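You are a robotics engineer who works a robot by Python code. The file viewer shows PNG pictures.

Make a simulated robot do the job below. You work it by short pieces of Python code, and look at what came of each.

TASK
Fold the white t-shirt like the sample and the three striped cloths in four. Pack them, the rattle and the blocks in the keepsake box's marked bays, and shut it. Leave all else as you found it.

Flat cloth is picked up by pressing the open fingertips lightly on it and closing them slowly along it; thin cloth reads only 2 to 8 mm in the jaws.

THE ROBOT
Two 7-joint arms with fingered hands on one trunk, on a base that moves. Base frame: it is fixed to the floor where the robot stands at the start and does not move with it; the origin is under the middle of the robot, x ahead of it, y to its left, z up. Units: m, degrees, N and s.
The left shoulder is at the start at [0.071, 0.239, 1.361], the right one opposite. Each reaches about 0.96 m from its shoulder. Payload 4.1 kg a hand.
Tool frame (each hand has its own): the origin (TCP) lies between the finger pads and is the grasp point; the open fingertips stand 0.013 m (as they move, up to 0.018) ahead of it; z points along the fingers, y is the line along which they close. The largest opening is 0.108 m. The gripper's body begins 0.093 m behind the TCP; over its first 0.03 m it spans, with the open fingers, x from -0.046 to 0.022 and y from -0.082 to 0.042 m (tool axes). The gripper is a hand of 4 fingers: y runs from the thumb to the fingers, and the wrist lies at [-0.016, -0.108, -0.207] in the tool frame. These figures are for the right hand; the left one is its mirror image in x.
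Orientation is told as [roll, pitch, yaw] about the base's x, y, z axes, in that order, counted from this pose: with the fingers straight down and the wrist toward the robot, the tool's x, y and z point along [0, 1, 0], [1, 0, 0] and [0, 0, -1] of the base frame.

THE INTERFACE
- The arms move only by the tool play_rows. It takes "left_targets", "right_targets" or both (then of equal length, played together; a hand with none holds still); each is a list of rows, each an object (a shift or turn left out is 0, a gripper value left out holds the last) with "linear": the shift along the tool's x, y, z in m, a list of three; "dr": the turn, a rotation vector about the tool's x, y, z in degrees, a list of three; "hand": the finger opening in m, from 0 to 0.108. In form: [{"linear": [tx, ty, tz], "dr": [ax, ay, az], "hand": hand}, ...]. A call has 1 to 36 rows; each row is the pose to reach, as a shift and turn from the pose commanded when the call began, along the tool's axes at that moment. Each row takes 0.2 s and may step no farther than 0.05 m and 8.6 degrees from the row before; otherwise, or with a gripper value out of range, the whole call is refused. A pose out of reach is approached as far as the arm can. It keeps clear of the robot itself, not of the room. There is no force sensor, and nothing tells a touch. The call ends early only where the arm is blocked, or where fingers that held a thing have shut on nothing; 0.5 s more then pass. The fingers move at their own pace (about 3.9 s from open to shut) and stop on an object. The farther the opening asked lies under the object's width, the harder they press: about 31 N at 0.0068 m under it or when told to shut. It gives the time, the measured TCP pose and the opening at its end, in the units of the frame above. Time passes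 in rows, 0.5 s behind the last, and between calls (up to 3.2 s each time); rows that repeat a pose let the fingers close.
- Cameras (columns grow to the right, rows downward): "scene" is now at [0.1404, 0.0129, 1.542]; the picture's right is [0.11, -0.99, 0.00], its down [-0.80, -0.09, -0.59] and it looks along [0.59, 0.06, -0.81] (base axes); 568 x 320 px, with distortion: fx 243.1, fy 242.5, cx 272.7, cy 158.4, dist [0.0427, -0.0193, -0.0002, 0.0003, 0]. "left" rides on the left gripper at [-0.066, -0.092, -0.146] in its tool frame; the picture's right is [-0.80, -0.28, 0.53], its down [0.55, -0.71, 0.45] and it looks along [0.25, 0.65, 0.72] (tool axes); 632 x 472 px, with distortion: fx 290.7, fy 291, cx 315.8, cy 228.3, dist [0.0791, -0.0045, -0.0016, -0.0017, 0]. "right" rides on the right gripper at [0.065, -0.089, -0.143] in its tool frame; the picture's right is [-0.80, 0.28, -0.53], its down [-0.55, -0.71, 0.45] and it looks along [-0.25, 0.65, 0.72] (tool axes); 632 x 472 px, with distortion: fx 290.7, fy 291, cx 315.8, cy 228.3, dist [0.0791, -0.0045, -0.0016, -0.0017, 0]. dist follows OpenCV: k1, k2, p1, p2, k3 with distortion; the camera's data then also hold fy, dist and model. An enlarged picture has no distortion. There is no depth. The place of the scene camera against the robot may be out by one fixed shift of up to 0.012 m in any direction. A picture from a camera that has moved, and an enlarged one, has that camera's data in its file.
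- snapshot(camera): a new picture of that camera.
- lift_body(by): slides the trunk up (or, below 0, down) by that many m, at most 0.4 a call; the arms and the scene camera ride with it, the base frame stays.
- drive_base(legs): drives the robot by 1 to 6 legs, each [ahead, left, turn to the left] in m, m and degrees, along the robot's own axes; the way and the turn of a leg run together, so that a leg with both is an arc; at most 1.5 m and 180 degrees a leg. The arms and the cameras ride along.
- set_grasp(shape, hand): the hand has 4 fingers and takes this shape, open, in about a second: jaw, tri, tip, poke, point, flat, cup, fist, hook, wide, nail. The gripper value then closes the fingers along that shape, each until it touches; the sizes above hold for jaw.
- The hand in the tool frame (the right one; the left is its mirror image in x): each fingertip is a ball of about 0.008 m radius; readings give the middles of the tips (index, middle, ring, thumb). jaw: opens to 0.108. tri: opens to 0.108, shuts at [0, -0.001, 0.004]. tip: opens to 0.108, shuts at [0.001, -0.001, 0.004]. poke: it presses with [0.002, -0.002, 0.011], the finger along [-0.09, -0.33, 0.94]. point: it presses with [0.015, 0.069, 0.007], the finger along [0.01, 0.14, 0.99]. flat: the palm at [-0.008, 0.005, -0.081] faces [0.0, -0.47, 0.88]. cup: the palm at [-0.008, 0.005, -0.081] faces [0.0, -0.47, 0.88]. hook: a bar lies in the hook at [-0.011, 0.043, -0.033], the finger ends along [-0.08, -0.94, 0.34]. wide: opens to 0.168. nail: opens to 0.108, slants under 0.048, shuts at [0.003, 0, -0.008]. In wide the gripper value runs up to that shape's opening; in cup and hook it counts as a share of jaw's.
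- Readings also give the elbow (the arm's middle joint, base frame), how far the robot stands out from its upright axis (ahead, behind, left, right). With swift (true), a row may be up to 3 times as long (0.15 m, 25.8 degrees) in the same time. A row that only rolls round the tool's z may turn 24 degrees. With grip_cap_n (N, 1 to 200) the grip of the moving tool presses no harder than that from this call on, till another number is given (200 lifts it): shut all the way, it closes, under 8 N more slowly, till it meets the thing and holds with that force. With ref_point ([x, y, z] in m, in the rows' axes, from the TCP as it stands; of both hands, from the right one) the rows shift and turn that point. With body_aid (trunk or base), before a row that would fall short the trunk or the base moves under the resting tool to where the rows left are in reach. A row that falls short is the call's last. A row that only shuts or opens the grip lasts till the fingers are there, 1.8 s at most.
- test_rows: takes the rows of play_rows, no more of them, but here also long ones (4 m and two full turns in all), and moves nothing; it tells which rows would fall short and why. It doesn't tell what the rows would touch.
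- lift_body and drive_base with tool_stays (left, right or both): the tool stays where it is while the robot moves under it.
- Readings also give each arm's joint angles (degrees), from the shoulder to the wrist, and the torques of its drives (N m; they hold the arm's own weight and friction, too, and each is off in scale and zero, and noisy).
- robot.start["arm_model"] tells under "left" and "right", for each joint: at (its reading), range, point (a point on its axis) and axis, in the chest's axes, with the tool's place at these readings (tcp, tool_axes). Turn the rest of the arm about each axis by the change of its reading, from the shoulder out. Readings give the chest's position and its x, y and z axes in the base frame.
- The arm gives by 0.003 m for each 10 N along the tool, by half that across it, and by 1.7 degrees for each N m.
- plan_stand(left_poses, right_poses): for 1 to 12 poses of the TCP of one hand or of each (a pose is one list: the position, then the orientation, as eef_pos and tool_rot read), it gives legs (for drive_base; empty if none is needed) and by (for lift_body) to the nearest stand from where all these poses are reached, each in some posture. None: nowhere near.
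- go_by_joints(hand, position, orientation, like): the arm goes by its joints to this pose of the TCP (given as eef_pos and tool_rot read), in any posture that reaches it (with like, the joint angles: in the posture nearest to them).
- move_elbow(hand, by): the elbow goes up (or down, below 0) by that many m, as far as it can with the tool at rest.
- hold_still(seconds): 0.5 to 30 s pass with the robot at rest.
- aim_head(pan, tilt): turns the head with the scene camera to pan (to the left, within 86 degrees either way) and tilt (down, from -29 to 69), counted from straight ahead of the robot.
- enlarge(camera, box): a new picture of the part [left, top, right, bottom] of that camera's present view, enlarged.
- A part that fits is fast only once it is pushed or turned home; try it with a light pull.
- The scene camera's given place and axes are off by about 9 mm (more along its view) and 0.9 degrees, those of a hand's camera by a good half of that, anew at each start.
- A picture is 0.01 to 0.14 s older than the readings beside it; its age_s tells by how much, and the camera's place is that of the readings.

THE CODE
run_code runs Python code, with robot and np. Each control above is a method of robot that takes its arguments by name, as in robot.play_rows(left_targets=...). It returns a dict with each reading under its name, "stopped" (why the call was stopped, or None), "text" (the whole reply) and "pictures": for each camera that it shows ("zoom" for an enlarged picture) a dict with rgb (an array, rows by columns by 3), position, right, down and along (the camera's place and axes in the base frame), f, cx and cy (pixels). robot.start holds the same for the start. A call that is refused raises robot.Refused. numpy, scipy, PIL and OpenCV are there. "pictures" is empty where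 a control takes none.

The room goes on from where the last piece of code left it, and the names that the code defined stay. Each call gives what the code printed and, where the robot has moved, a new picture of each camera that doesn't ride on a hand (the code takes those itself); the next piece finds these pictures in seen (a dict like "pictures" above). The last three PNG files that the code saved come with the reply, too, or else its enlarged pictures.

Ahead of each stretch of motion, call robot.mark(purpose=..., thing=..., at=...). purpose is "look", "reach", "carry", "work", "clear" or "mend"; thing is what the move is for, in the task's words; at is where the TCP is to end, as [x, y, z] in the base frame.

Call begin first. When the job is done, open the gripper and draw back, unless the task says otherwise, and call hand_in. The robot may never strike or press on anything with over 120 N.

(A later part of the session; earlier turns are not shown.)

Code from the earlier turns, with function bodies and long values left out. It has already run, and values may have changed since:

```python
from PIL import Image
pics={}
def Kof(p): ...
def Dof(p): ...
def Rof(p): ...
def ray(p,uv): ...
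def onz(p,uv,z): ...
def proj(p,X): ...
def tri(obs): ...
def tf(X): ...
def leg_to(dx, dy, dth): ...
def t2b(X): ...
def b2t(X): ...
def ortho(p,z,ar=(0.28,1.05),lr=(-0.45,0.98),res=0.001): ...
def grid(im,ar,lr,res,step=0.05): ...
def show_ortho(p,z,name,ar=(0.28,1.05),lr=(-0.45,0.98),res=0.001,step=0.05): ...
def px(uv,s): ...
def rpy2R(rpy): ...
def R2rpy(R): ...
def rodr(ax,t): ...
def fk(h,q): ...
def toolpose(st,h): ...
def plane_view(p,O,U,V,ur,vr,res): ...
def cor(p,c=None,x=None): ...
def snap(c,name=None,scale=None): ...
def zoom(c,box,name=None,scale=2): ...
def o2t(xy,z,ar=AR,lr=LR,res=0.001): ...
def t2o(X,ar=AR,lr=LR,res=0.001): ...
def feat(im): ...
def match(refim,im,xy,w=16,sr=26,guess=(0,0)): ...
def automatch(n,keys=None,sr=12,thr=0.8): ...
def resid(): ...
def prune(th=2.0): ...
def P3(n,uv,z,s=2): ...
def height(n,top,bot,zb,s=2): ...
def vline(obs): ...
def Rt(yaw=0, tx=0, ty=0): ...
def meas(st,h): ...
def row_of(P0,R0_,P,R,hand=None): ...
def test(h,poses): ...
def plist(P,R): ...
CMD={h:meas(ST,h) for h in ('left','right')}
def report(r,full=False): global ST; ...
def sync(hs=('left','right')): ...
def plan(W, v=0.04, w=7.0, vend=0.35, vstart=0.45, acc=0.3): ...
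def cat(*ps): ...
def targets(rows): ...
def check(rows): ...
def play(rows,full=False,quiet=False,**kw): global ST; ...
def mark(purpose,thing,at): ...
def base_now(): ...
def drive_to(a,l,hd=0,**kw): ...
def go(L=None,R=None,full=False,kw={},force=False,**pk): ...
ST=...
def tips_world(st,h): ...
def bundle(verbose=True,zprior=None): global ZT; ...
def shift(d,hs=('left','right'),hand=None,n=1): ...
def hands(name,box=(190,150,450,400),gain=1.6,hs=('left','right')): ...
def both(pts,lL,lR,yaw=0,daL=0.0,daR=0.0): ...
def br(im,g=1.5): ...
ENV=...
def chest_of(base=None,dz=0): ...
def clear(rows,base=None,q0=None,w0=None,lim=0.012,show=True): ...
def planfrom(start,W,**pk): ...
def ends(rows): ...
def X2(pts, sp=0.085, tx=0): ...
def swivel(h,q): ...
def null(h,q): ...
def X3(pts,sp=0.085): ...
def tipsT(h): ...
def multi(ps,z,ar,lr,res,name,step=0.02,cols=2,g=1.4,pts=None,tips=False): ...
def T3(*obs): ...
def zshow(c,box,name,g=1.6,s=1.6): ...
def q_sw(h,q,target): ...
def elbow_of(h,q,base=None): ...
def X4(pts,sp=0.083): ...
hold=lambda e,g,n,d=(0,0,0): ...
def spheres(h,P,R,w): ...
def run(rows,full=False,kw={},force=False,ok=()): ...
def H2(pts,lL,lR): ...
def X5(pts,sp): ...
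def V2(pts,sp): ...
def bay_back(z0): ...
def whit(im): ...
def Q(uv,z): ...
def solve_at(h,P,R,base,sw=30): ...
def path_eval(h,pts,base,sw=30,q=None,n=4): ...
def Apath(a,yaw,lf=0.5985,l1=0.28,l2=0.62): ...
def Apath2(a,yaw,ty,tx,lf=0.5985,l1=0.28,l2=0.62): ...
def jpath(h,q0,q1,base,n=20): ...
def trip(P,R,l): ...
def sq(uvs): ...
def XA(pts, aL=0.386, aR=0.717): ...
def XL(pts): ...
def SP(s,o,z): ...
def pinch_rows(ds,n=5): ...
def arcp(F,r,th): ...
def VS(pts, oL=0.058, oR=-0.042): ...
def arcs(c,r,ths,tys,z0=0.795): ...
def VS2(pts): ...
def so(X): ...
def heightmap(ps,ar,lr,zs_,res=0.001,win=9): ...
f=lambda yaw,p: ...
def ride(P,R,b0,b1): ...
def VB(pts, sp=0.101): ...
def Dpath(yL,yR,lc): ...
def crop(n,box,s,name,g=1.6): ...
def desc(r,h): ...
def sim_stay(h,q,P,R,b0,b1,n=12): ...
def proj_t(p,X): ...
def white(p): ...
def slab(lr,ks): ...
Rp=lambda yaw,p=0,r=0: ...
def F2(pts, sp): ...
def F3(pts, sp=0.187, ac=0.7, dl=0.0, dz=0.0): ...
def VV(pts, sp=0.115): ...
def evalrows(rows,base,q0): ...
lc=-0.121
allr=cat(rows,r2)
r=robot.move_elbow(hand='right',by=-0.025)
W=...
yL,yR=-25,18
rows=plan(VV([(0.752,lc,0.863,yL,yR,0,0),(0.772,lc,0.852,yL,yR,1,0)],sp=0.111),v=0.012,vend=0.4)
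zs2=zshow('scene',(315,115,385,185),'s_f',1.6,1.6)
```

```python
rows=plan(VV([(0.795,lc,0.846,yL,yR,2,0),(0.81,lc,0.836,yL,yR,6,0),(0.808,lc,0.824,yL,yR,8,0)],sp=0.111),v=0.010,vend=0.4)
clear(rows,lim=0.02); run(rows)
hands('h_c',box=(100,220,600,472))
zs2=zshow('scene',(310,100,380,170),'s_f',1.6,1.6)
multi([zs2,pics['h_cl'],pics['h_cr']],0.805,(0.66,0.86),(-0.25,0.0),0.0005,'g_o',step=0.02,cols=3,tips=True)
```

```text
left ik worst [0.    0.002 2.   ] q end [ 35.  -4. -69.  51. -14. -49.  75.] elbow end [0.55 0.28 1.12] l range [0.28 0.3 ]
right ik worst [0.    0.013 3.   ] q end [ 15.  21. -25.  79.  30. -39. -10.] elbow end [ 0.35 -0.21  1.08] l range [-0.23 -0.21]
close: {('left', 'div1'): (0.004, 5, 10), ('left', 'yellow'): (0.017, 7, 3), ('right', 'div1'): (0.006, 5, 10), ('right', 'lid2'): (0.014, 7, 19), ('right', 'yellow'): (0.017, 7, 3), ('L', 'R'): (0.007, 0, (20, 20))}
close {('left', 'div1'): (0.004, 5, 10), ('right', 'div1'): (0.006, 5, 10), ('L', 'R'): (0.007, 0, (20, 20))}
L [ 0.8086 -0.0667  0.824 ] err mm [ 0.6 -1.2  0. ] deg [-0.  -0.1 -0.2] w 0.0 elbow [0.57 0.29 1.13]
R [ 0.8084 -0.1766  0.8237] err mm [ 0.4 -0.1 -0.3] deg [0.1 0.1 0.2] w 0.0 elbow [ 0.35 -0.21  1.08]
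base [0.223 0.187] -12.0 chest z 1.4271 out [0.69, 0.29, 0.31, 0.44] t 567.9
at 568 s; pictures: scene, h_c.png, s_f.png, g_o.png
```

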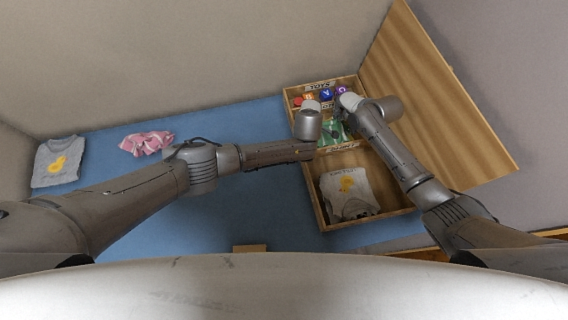

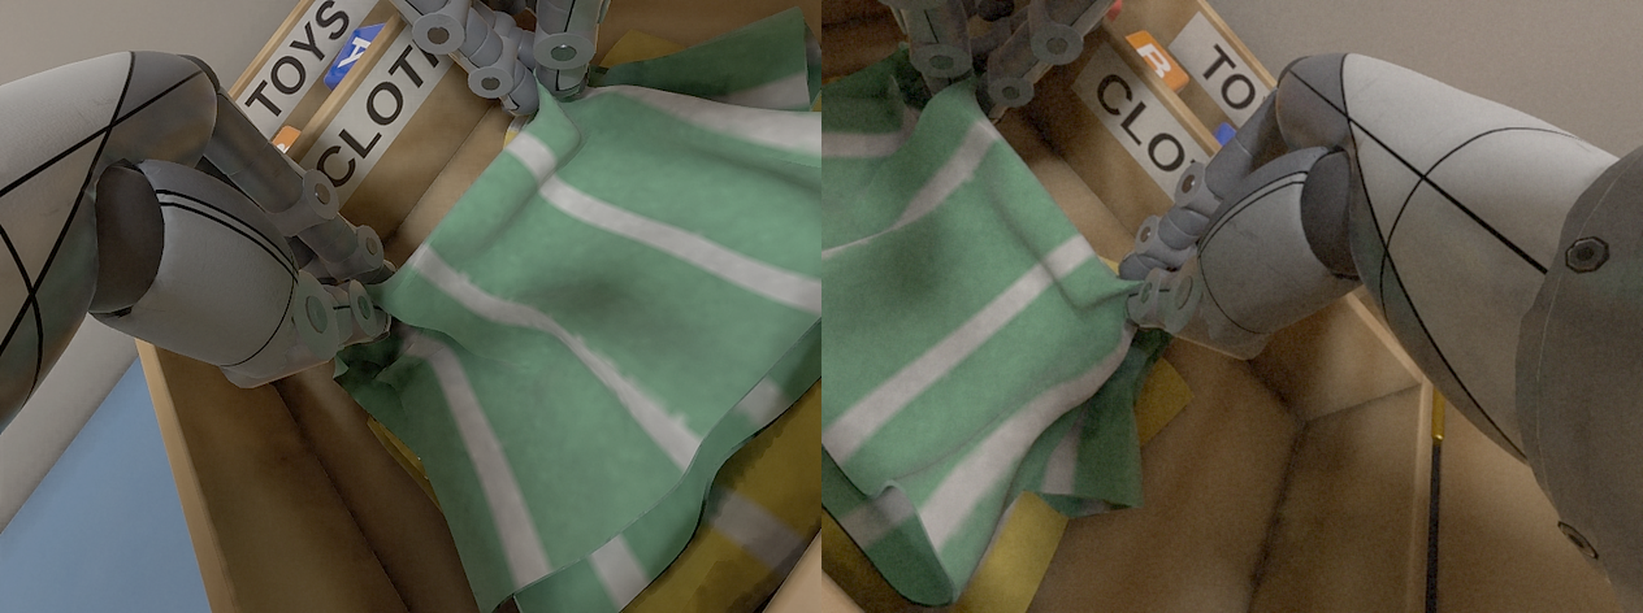

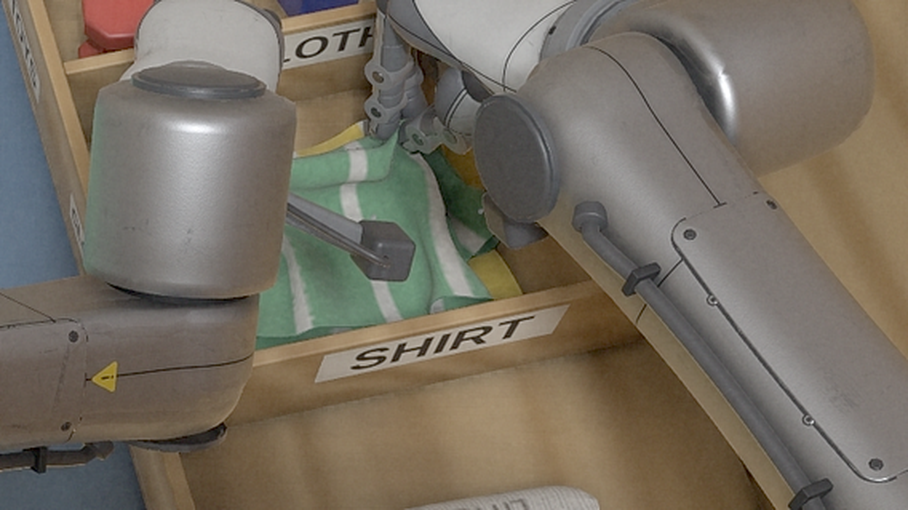

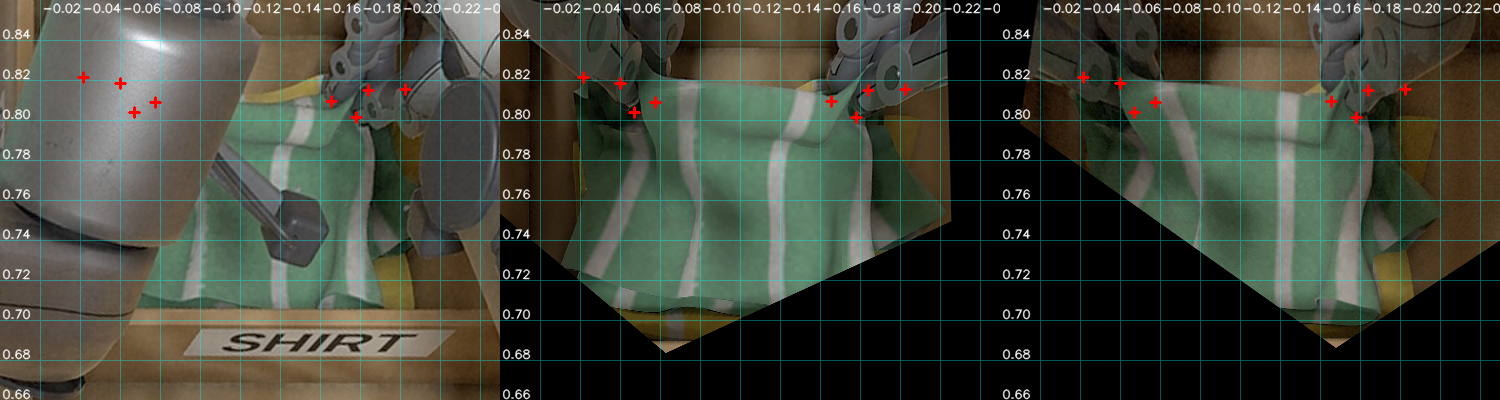

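```python
r1=plan(VV([(0.815,lc,0.820,yL,yR,15,0),(0.822,lc,0.817,yL,yR,22,0)],sp=0.111),v=0.006,w=5,vend=0.5)
e=ends(r1); n=6
r2={h:[(e[h][0]+np.array([-0.012,0,0.010])*(i+1)/n,e[h][1],0.03) for i in range(n)] for h in e}
r3=planfrom(ends(r2),VV([(0.803,lc,0.86,yL,yR,15,0.03),(0.785,lc+0.03,0.925,-30,14,4,0.034)],sp=0.125),v=0.025)
rows=cat(r1,r2,r3); print(len(r1['left']),check(rows)); clear(rows,lim=0.02)
```

```text
5 (18, ['every row is in reach'])
left ik worst [ 0.     0.027 17.   ] q end [ 40.  12. -73.  86.   3. -67.  68.] elbow end [0.61 0.37 1.14] l range [0.27 0.37]
right ik worst [0.    0.016 0.   ] q end [ 12.  22. -22. 100.  23. -61.   3.] elbow end [ 0.33 -0.21  1.08] l range [-0.22 -0.2 ]
close: {('left', 'div1'): (-0.002, 5, 10), ('left', 'yellow'): (0.009, 4, 3), ('right', 'div1'): (0.0, 4, 10), ('right', 'lid1'): (0.011, 4, 19), ('right', 'lid2'): (0.007, 12, 19), ('right', 'lid3'): (0.014, 13, 19), ('right', 'yellow'): (0.008, 4, 3), ('L', 'R'): (0.007, 0, (20, 20))}
at 568 s; pictures: scene
```

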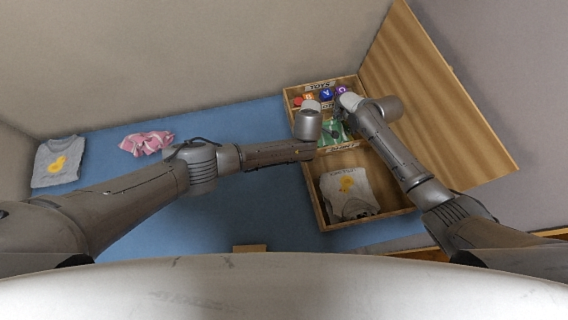

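```python
yL,yR=-28,14
r1=plan(VV([(0.814,lc,0.820,-26,16,15,0),(0.8185,lc,0.816,yL,yR,22,0)],sp=0.111),v=0.006,w=5,vend=0.5)
e=ends(r1); n=6
r2={h:[(e[h][0]+np.array([-0.013,0,0.010])*(i+1)/n,e[h][1],0.03) for i in range(n)] for h in e}
r3=planfrom(ends(r2),VV([(0.80,lc+0.002,0.86,yL,yR,15,0.03),(0.785,lc+0.035,0.925,-30,12,4,0.034)],sp=0.122),v=0.025)
clear(cat(r1,r2,r3),lim=0.02)
run(r1)
mark('clear','green striped cloth',(0.785,lc+0.035,0.925))
run(cat(r2,r3))
hands('h_c',box=(100,220,600,472))
zs2=zshow('scene',(305,100,385,170),'s_f',1.6,1.6)
multi([zs2,pics['h_cl'],pics['h_cr']],0.803,(0.66,0.88),(-0.26,0.0),0.0005,'g_o',step=0.02,cols=3)
```

```text
left ik worst [ 0.     0.026 17.   ] q end [ 40.  13. -73.  86.   3. -67.  69.] elbow end [0.61 0.37 1.14] l range [0.28 0.37]
right ik worst [0.    0.014 0.   ] q end [ 12.  19. -21. 100.  19. -62.   3.] elbow end [ 0.33 -0.19  1.07] l range [-0.21 -0.18]
close: {('left', 'div1'): (0.0, 4, 10), ('left', 'yellow'): (0.008, 4, 3), ('right', 'div1'): (0.005, 2, 10), ('right', 'lid1'): (0.017, 4, 19), ('right', 'lid2'): (0.015, 0, 19), ('right', 'yellow'): (0.007, 4, 3), ('L', 'R'): (0.006, 3, (20, 20))}
close {('left', 'div1'): (0.0, 4, 10), ('left', 'yellow'): (0.008, 4, 3), ('right', 'div1'): (0.005, 2, 10), ('right', 'yellow'): (0.007, 4, 3), ('L', 'R'): (0.006, 3, (20, 20))}
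L [ 0.8181 -0.0666  0.8167] err mm [-0.4 -1.1  0.7] deg [-0.1  0.1  0. ] w 0.0 elbow [0.57 0.28 1.14]
R [ 0.8182 -0.1765  0.8165] err mm [-0.3  0.   0.5] deg [0.1 0.1 0.1] w 0.0 elbow [ 0.32 -0.18  1.07]
base [0.223 0.187] -12.0 chest z 1.4273 out [0.69, 0.29, 0.31, 0.42] t 569.5
close {('left', 'div1'): (0.001, 0, 10), ('left', 'yellow'): (0.008, 0, 3), ('right', 'div1'): (0.005, 0, 10), ('right', 'yellow'): (0.008, 0, 3), ('L', 'R'): (0.006, 0, (20, 20))}
L [ 0.7854 -0.0251  0.9249] err mm [ 0.4 -0.1 -0.1] deg [-0.1  0.  -0.1] w 0.0328 elbow [0.66 0.38 1.19]
R [ 0.7852 -0.147   0.9246] err mm [ 0.2  0.  -0.4] deg [-0.2  0.   0.1] w 0.0349 elbow [ 0.33 -0.19  1.07]
base [0.223 0.187] -12.0 chest z 1.4267 out [0.68, 0.29, 0.34, 0.42] t 572.6
at 573 s; pictures: scene, h_c.png, s_f.png, g_o.png
```

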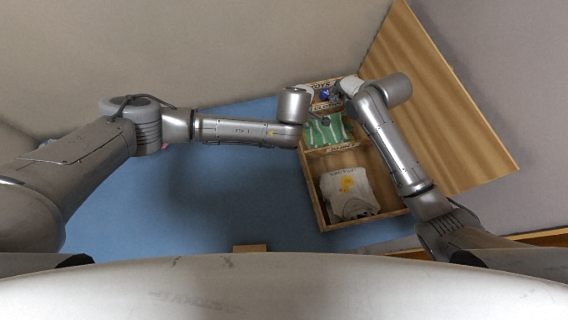

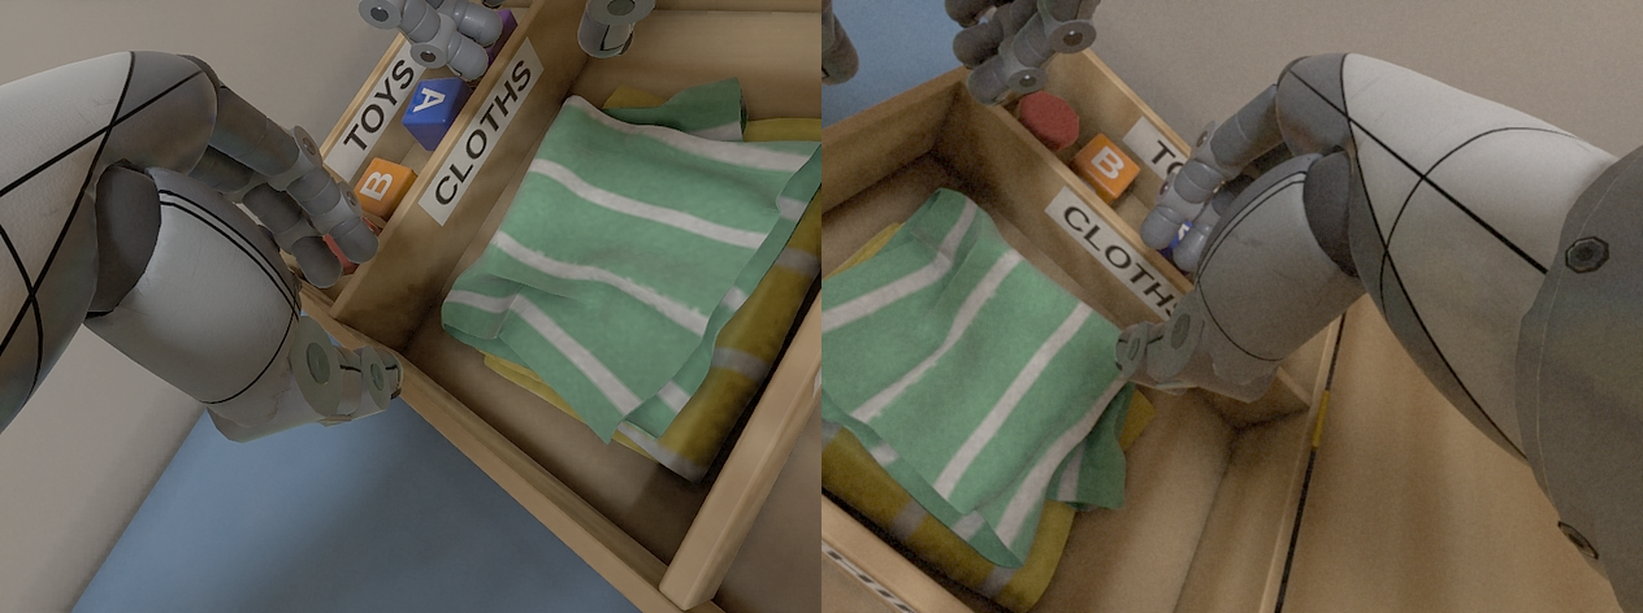

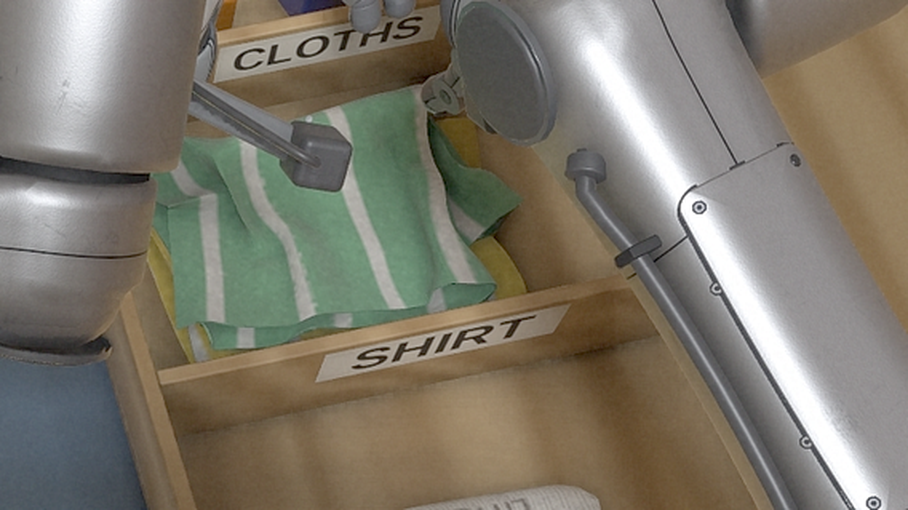

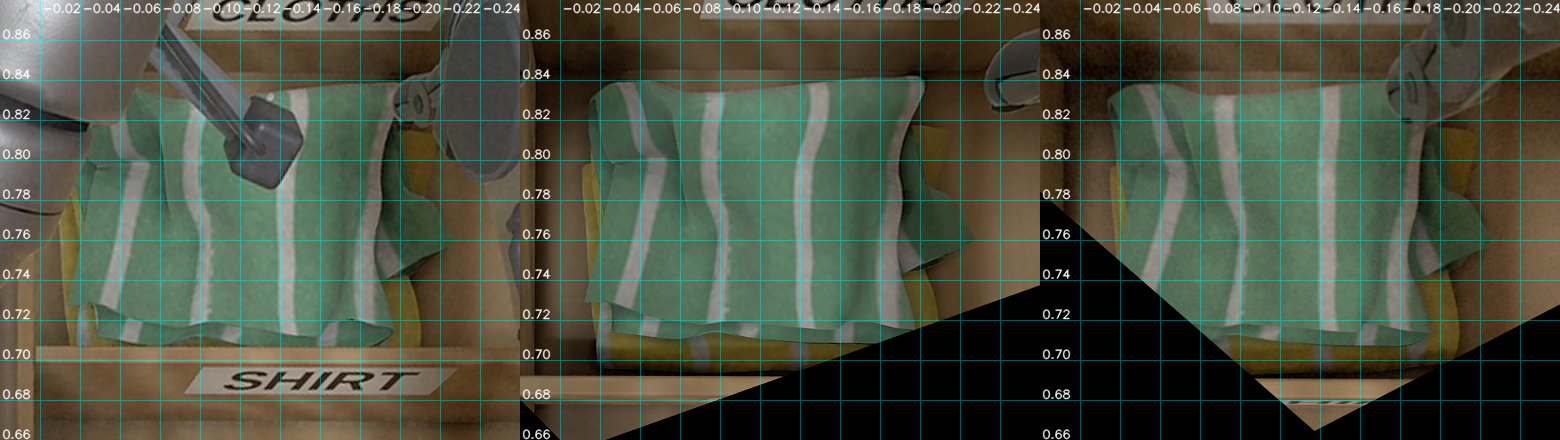

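```python
Ri=Rp(0,0,-10); off=Ri@np.array([0.009,0.0145,0.004])
I0=np.array([0.769,-0.2165,0.7962]); I1=np.array([0.728,-0.2175,0.7962])
PLc,RLc=CMD['left']
W={'right':[(I0-off+[0.004,0.012,0.07],Rp(3,0,-8),0.013),(I0-off+[0.002,0,0.02],Ri),(I0-off,Ri)],
   'left':[(PLc+[0,0.03,0.005],RLc,0.034),(PLc+[0,0.05,0.005],RLc),(PLc+[0,0.055,0.005],RLc)]}
r1=plan(W,v=0.022,vend=0.25); e=ends(r1)
r2=planfrom({'right':e['right']},{'right':[(I1-off,Ri,0.013),(I1-off+[0,0,0.02],Ri),(I1-off+[0.02,0.04,0.115],Rp(5,0,-3))]},v=0.016)
r2['left']=hold({'left':e['left']},None,len(r2['right']))['left']
rows=cat(r1,r2); print(check(rows)); clear(rows,lim=0.02); print(np.round(spheres('right',I0-off,Ri,0.013)[0][:4],4))
```

```text
(23, ['every row is in reach'])
right ik worst [ 0.    0.01 13.  ] q end [  6.  20. -18. 105.  14. -68.   7.] elbow end [ 0.29 -0.2   1.07] l range [-0.2  -0.17]
left ik worst [0.    0.002 5.   ] q end [ 49.  25. -87.  96.   7. -66.  83.] elbow end [0.66 0.43 1.2 ] l range [0.38 0.43]
close: {('right', 'div2'): (-0.014, 13, 14), ('right', 'yellow'): (-0.006, 9, 0)}
[[ 0.769  -0.2165  0.7962]
 [ 0.769  -0.2352  0.7995]
 [ 0.769  -0.2522  0.8066]
 [ 0.74   -0.2252  0.7987]]
at 573 s; pictures: scene
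```

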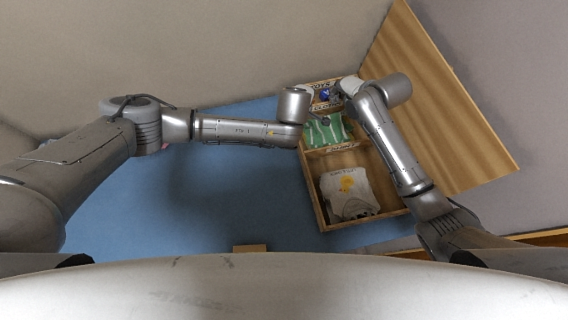

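```python
Ri=Rp(0,-13,-8); off=Ri@np.array([0.009,0.0145,0.004])
I1=np.array([0.732,-0.2175,0.7962])
W['right']=[(I0-off+[0.004,0.012,0.07],Rp(3,-6,-6),0.013),(I0-off+[0.002,0,0.02],Ri),(I0-off,Ri)]
r1=plan(W,v=0.022,vend=0.25); e=ends(r1)
r2=planfrom({'right':e['right']},{'right':[(I1-off,Ri,0.013),(I1-off+[0.002,0,0.02],Ri),(I1-off+[0.03,0.05,0.115],Rp(5,0,-3))]},v=0.016)
r2['left']=hold({'left':e['left']},None,len(r2['right']))['left']
rows=cat(r1,r2); clear(rows,lim=0.02); print(np.round(spheres('right',I0-off,Ri,0.013)[0][:4],4))
mark('work','green striped cloth',I1-off)
run(rows,ok=('yellow',))
hands('h_c',box=(100,220,600,472))
zs2=zshow('scene',(305,100,385,170),'s_f',1.6,1.6)
multi([zs2,pics['h_cl'],pics['h_cr']],0.80,(0.66,0.88),(-0.26,0.0),0.0005,'g_o',step=0.02,cols=3)
```

```text
right ik worst [0.   0.01 8.  ] q end [  8.  18. -19. 104.  13. -68.   7.] elbow end [ 0.31 -0.19  1.07] l range [-0.2  -0.18]
left ik worst [0.    0.002 5.   ] q end [ 49.  25. -87.  96.   7. -66.  83.] elbow end [0.66 0.43 1.2 ] l range [0.38 0.43]
close: {('right', 'div2'): (0.004, 12, 14), ('right', 'yellow'): (-0.006, 9, 0)}
[[ 0.769  -0.2165  0.7962]
 [ 0.7693 -0.2353  0.7988]
 [ 0.7705 -0.2526  0.8052]
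 [ 0.7411 -0.2248  0.8049]]
close {('right', 'div2'): (0.004, 12, 14), ('right', 'yellow'): (-0.006, 9, 0)}
L [0.785  0.0298 0.9304] err mm [-0.  -0.2  0.4] deg [-0.1  0.  -0.1] w 0.0328 elbow [0.66 0.43 1.2 ]
R [ 0.7491 -0.1758  0.9196] err mm [ 0.2 -0.1  0. ] deg [-0.2 -0.1  0.1] w 0.013 elbow [ 0.3  -0.19  1.07]
base [0.223 0.187] -12.0 chest z 1.4271 out [0.65, 0.29, 0.39, 0.42] t 577.8
at 578 s; pictures: scene, h_c.png, s_f.png, g_o.png
```

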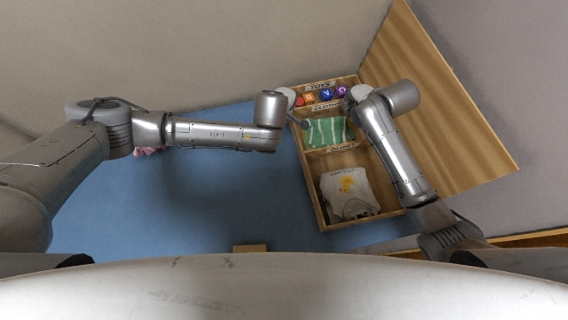

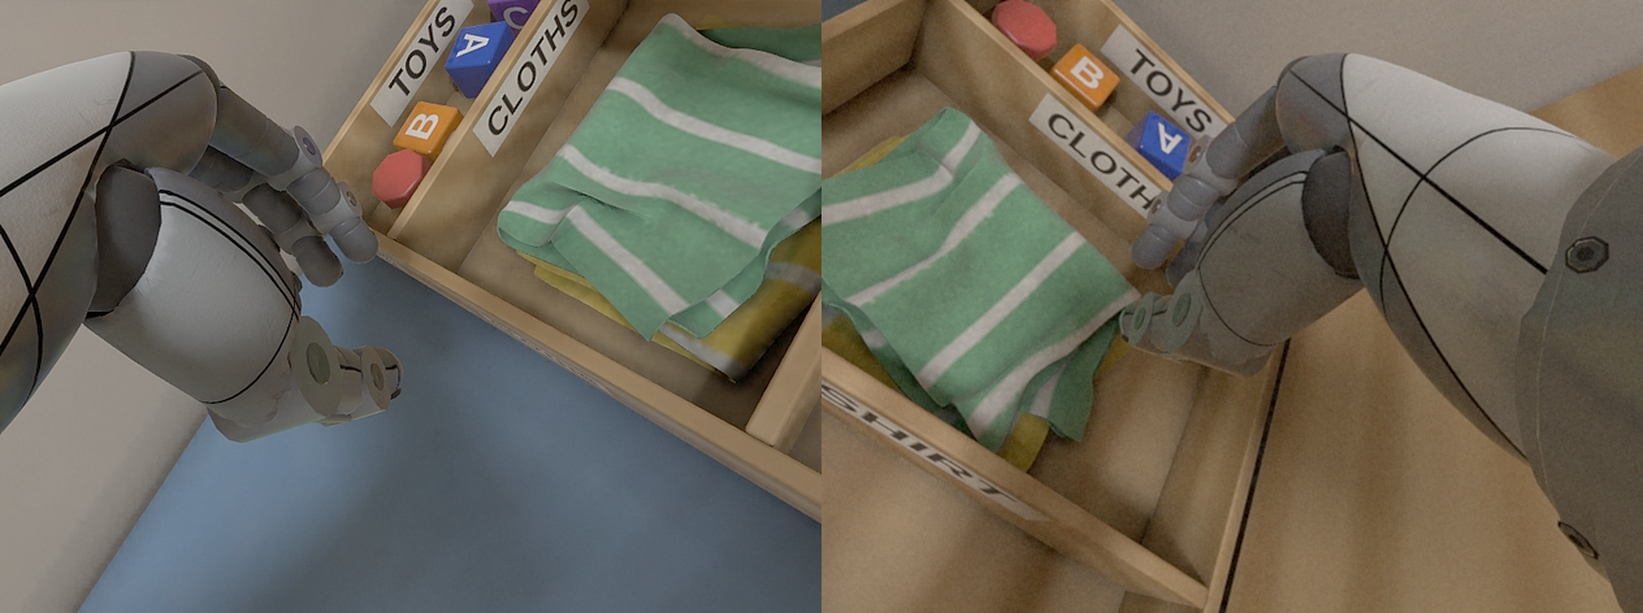

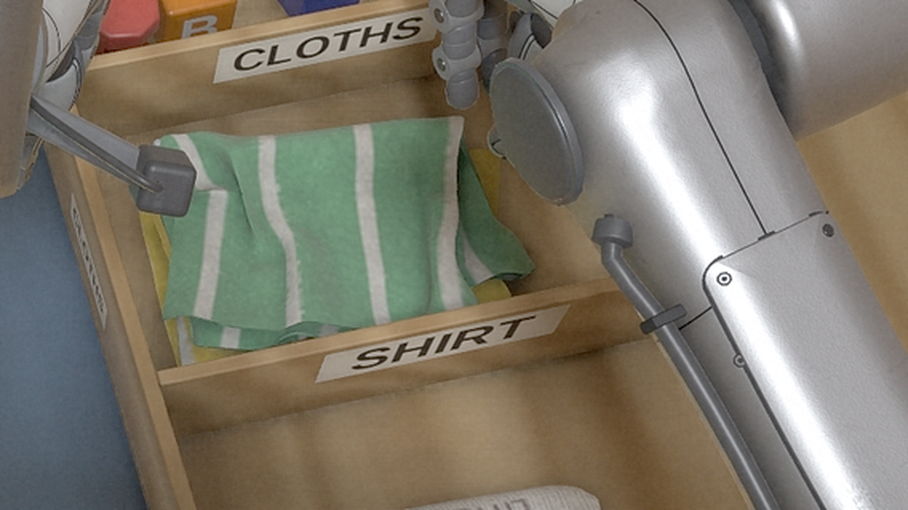

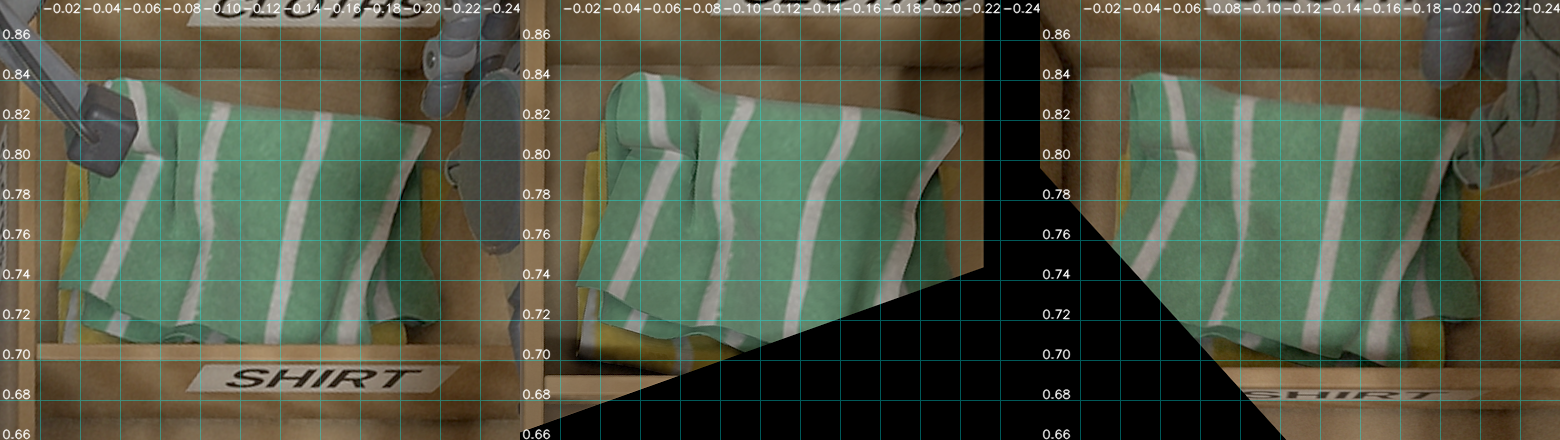

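```python
ENV['green']=((0.695,0.84),(-0.22,-0.03),(0.78,0.81))
im=Image.fromarray(br(pics['pk0']['rgb'],1.5)); im.resize((int(im.width*2.2),int(im.height*2.2)),Image.LANCZOS).save('pk.png')
multi([pics['pk0'],pics['zt']],0.783,(0.80,0.99),(0.41,0.68),0.00035,'g_o',step=0.02,cols=2)
print(np.round(b2t(cor(pics['pk0'])['position']),3))
```

```text
[0.359 0.338 1.531]
at 578 s; pictures: pk.png, g_o.png
```

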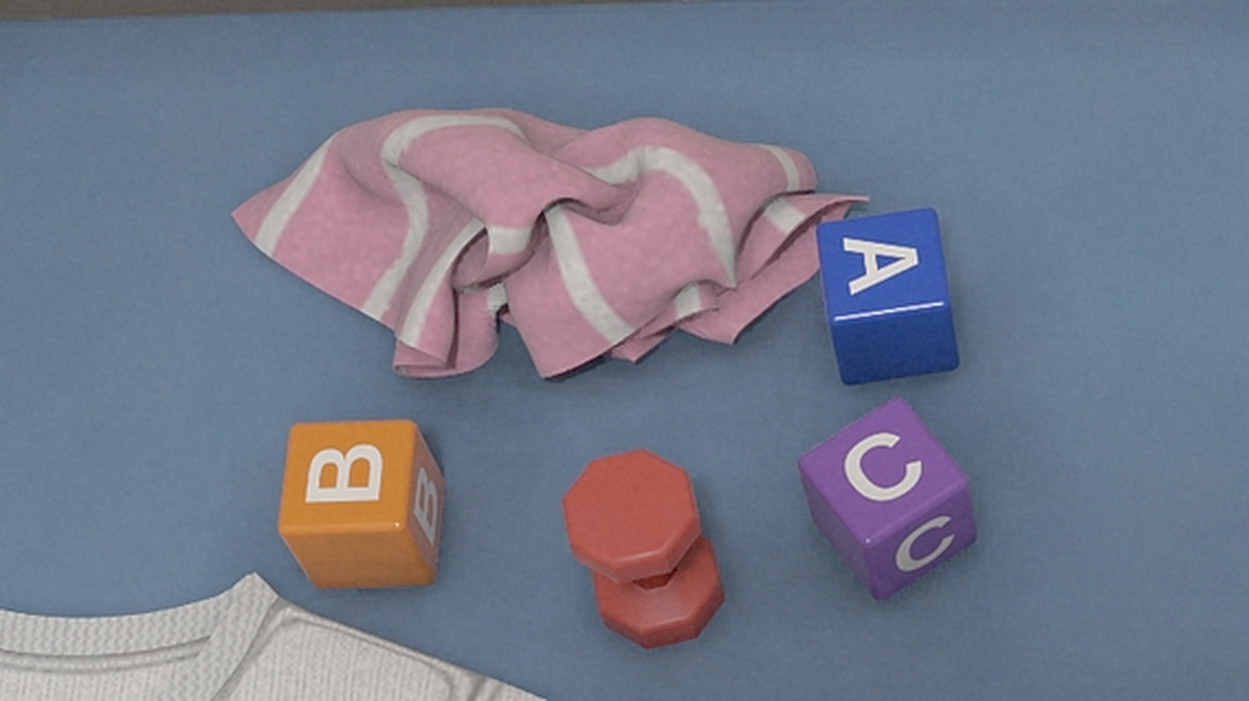

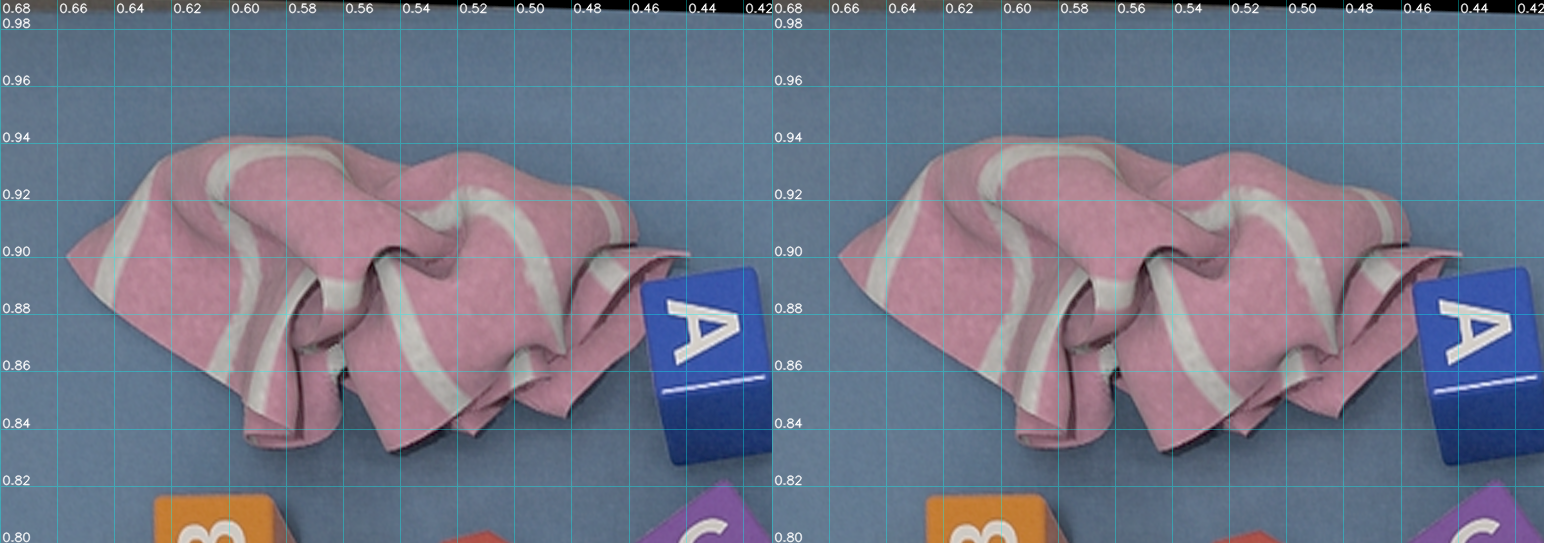

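```python
Bn=(0.223,0.187,-12.0); Bp=(0.24,0.46,0)
PL,RL=ride(np.array([0.83,0.675,0.90]),Rt(-35),Bp,Bn)
qL=solve_at('left',PL,RL,None,24); jp=jpath('left',ST['left_joint angles'],qL,None,9)
print(PL,np.round(qL)); print(np.round([p[0] for p in jp],3).tolist()); print(np.round([p[2][3] for p in jp],2).tolist())
print(ride(jp[-1][2][3],np.eye(3),Bn,Bp)[0])
clear({'left':[(p[0],p[1],None) for p in jp],'right':[(CMD['right'][0],CMD['right'][1],None)]*len(jp)},lim=0.04)
```

```text
[0.8448 0.2746 0.9   ] [ 10.  19. -17.  99.  30. -66. -13.]
[[0.784, 0.029, 0.932], [0.788, 0.031, 0.938], [0.795, 0.042, 0.943], [0.806, 0.061, 0.945], [0.818, 0.087, 0.943], [0.83, 0.123, 0.937], [0.839, 0.166, 0.928], [0.845, 0.217, 0.915], [0.845, 0.275, 0.9]]
[[0.66, 0.43, 1.2], [0.64, 0.43, 1.18], [0.62, 0.44, 1.16], [0.6, 0.45, 1.14], [0.58, 0.46, 1.12], [0.55, 0.46, 1.11], [0.53, 0.47, 1.09], [0.5, 0.48, 1.08], [0.47, 0.49, 1.07]]
[0.4163 0.8083 1.0739]
left ik worst [0. 0. 0.] q end [ 44.  55. -88.  98.  18. -26.  59.] elbow end [0.63 0.62 1.28] l range [0.43 0.62]
right ik worst [0.    0.001 0.   ] q end [  8.  18. -19. 104.  13. -68.   7.] elbow end [ 0.31 -0.19  1.07] l range [-0.19 -0.19]
close: {}
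at 578 s; pictures: none, as the robot has not moved
```

```python
mark('reach','pink striped cloth',(0.90,0.62,0.79))
pl=plist(PL,RL)
r=robot.go_by_joints(hand='left',position=pl[:3],orientation=pl[3:],like=[float(x) for x in qL])
CMD['left']=(PL,RL); report(r)
drive_to(*Bp)
zs2=zshow('scene',(225,90,315,150),'s_f',1.6,1.6)
hands('h_c',box=(0,0,632,472))
```

```text
L [0.8449 0.275  0.899 ] err mm [ 0.1  0.3 -1. ] deg [-0.1 -0.3  0.2] w 0.0328 elbow [0.47 0.5  1.08]
R [ 0.7494 -0.1753  0.9195] err mm [ 0.5  0.4 -0.1] deg [-0.1 -0.1  0.1] w 0.013 elbow [ 0.3  -0.19  1.07]
base [0.223 0.187] -12.0 chest z 1.4275 out [0.66, 0.29, 0.43, 0.42] t 580.3
L [0.8307 0.6741 0.8996] err mm [0. 0. 0.] deg [0. 0. 0.] w 0.0328 elbow [0.42 0.81 1.08]
R [0.8294 0.2138 0.9198] err mm [0. 0. 0.] deg [0. 0. 0.] w 0.013 elbow [0.4  0.11 1.07]
base [0.241 0.463] -0.1 chest z 1.4275 out [0.66, 0.29, 0.43, 0.42] t 582.7
at 583 s; pictures: scene, s_f.png, h_c.png
```

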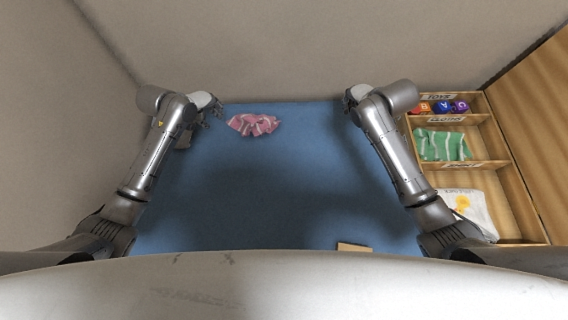

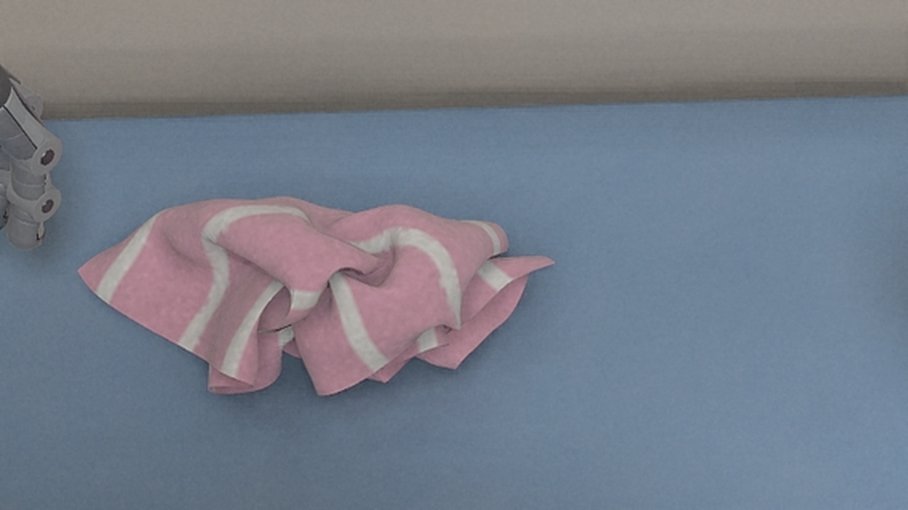

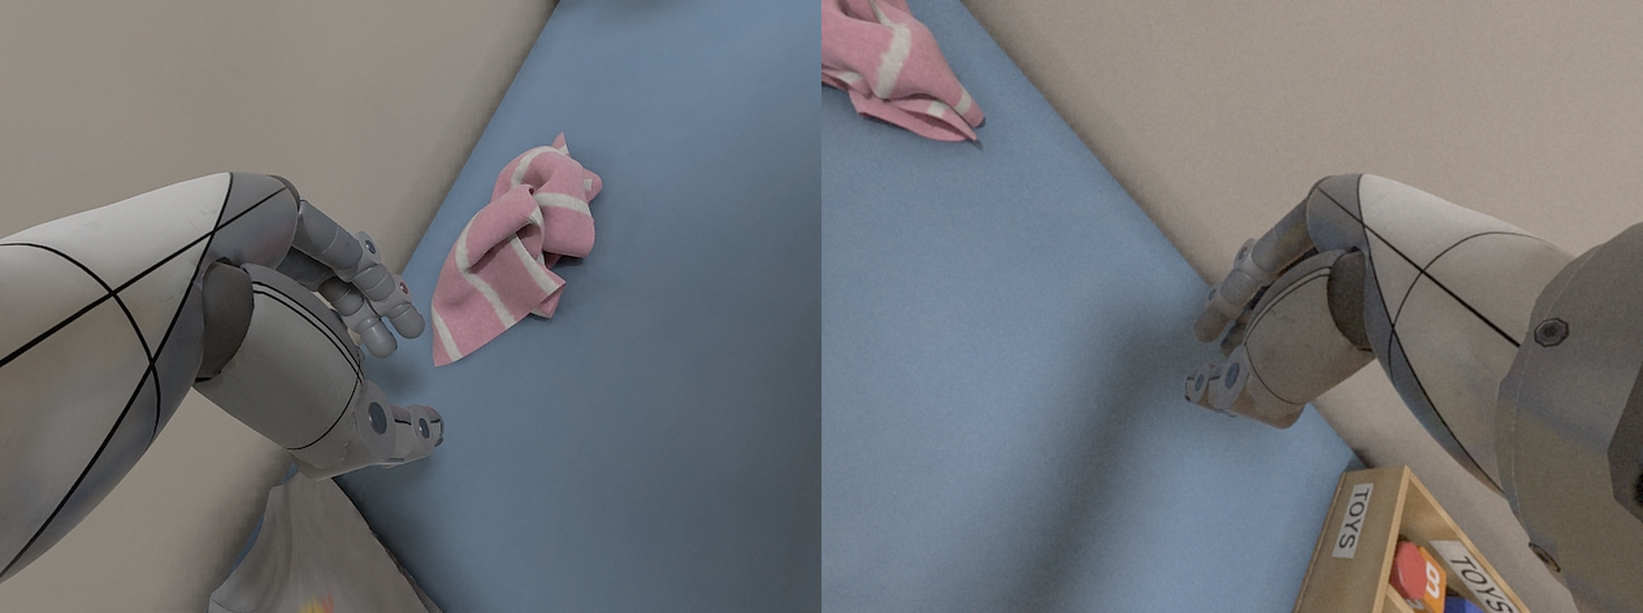

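```python
zl=zshow('left',(310,90,490,290),'l_a',1.6,2.0)
zr=zshow('right',(0,0,140,125),'r_a',1.6,1.8)
```

```text
at 583 s; pictures: l_a.png, r_a.png
```

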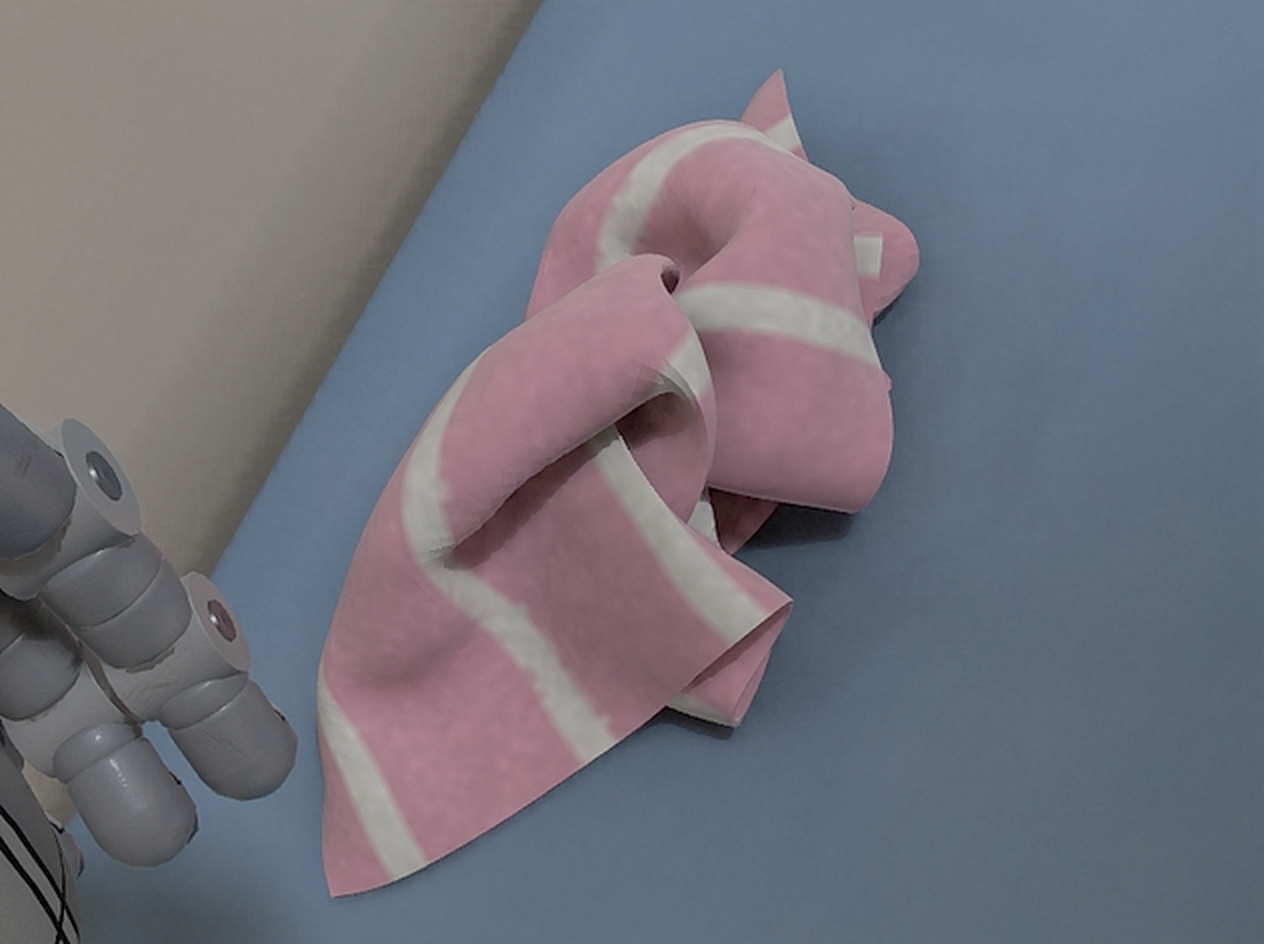

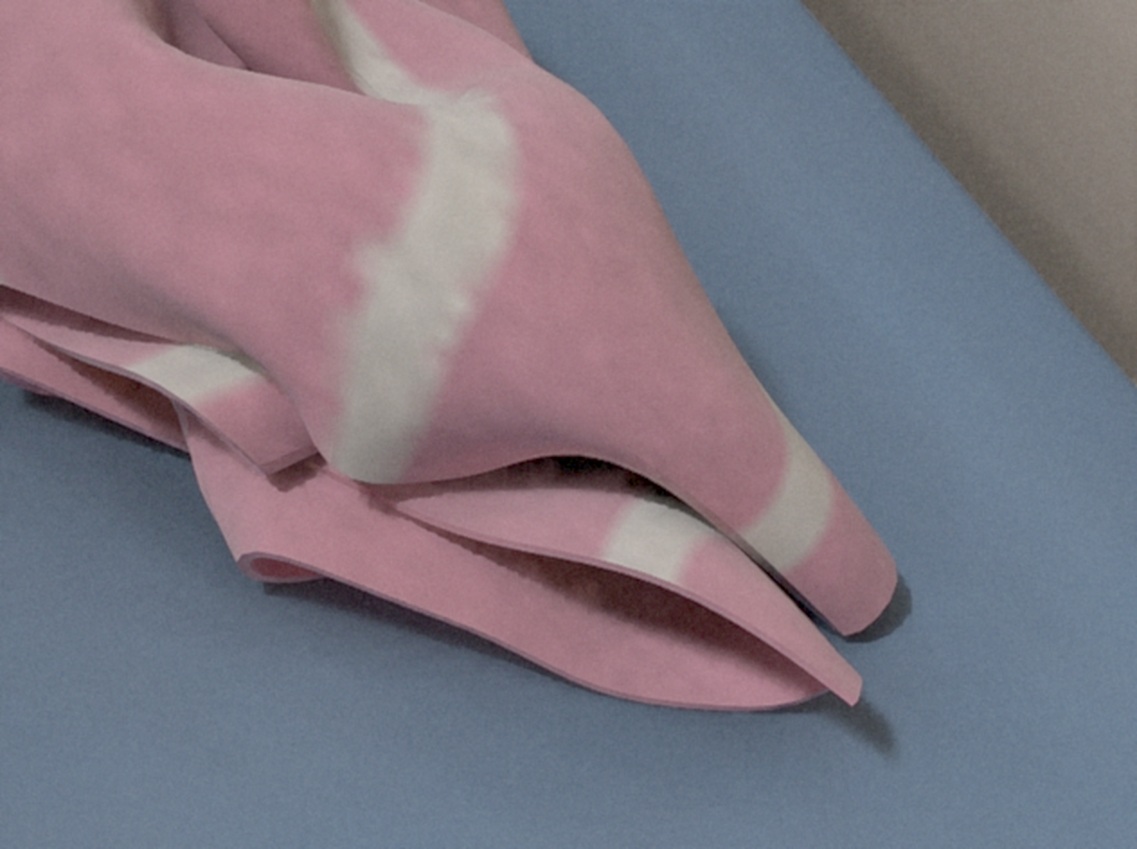

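```python
for nm,a,b in [('P1',(333,895),(78,272)),('s1',(408,870),(104,297)),('s2',(600,757),(187,348)),('s3',(748,635),(232,375)),('s1top',(322,690),(155,215)),('s2kink',(435,555),(210,238)),('fold',(793,602),(255,385))]:
    print(nm,T3(('l_a',a,2.0),('s_f',b,1.6)))
multi([pics['l_a'],pics['s_f']],0.783,(0.82,0.97),(0.54,0.68),0.0002,'g_o',step=0.01,cols=2)
```

```text
P1 (array([0.9039, 0.6586, 0.7772]), [[1.3, 0.5], [-0.2, -0.8]])
s1 (array([0.8911, 0.6459, 0.7751]), [[0.9, 0.4], [-0.1, -0.6]])
s2 (array([0.8627, 0.6058, 0.7741]), [[0.1, 0.1], [0.0, -0.1]])
s3 (array([0.8326, 0.5802, 0.8008]), [[0.2, 0.1], [0.0, -0.1]])
s1top (array([0.9197, 0.6196, 0.7983]), [[0.1, 0.0], [-0.0, -0.1]])
s2kink (array([0.8912, 0.5896, 0.8218]), [[1.0, 0.3], [-0.1, -0.6]])
fold (array([0.8287, 0.5702, 0.7981]), [[0.2, 0.1], [0.0, -0.1]])
at 583 s; pictures: g_o.png
```

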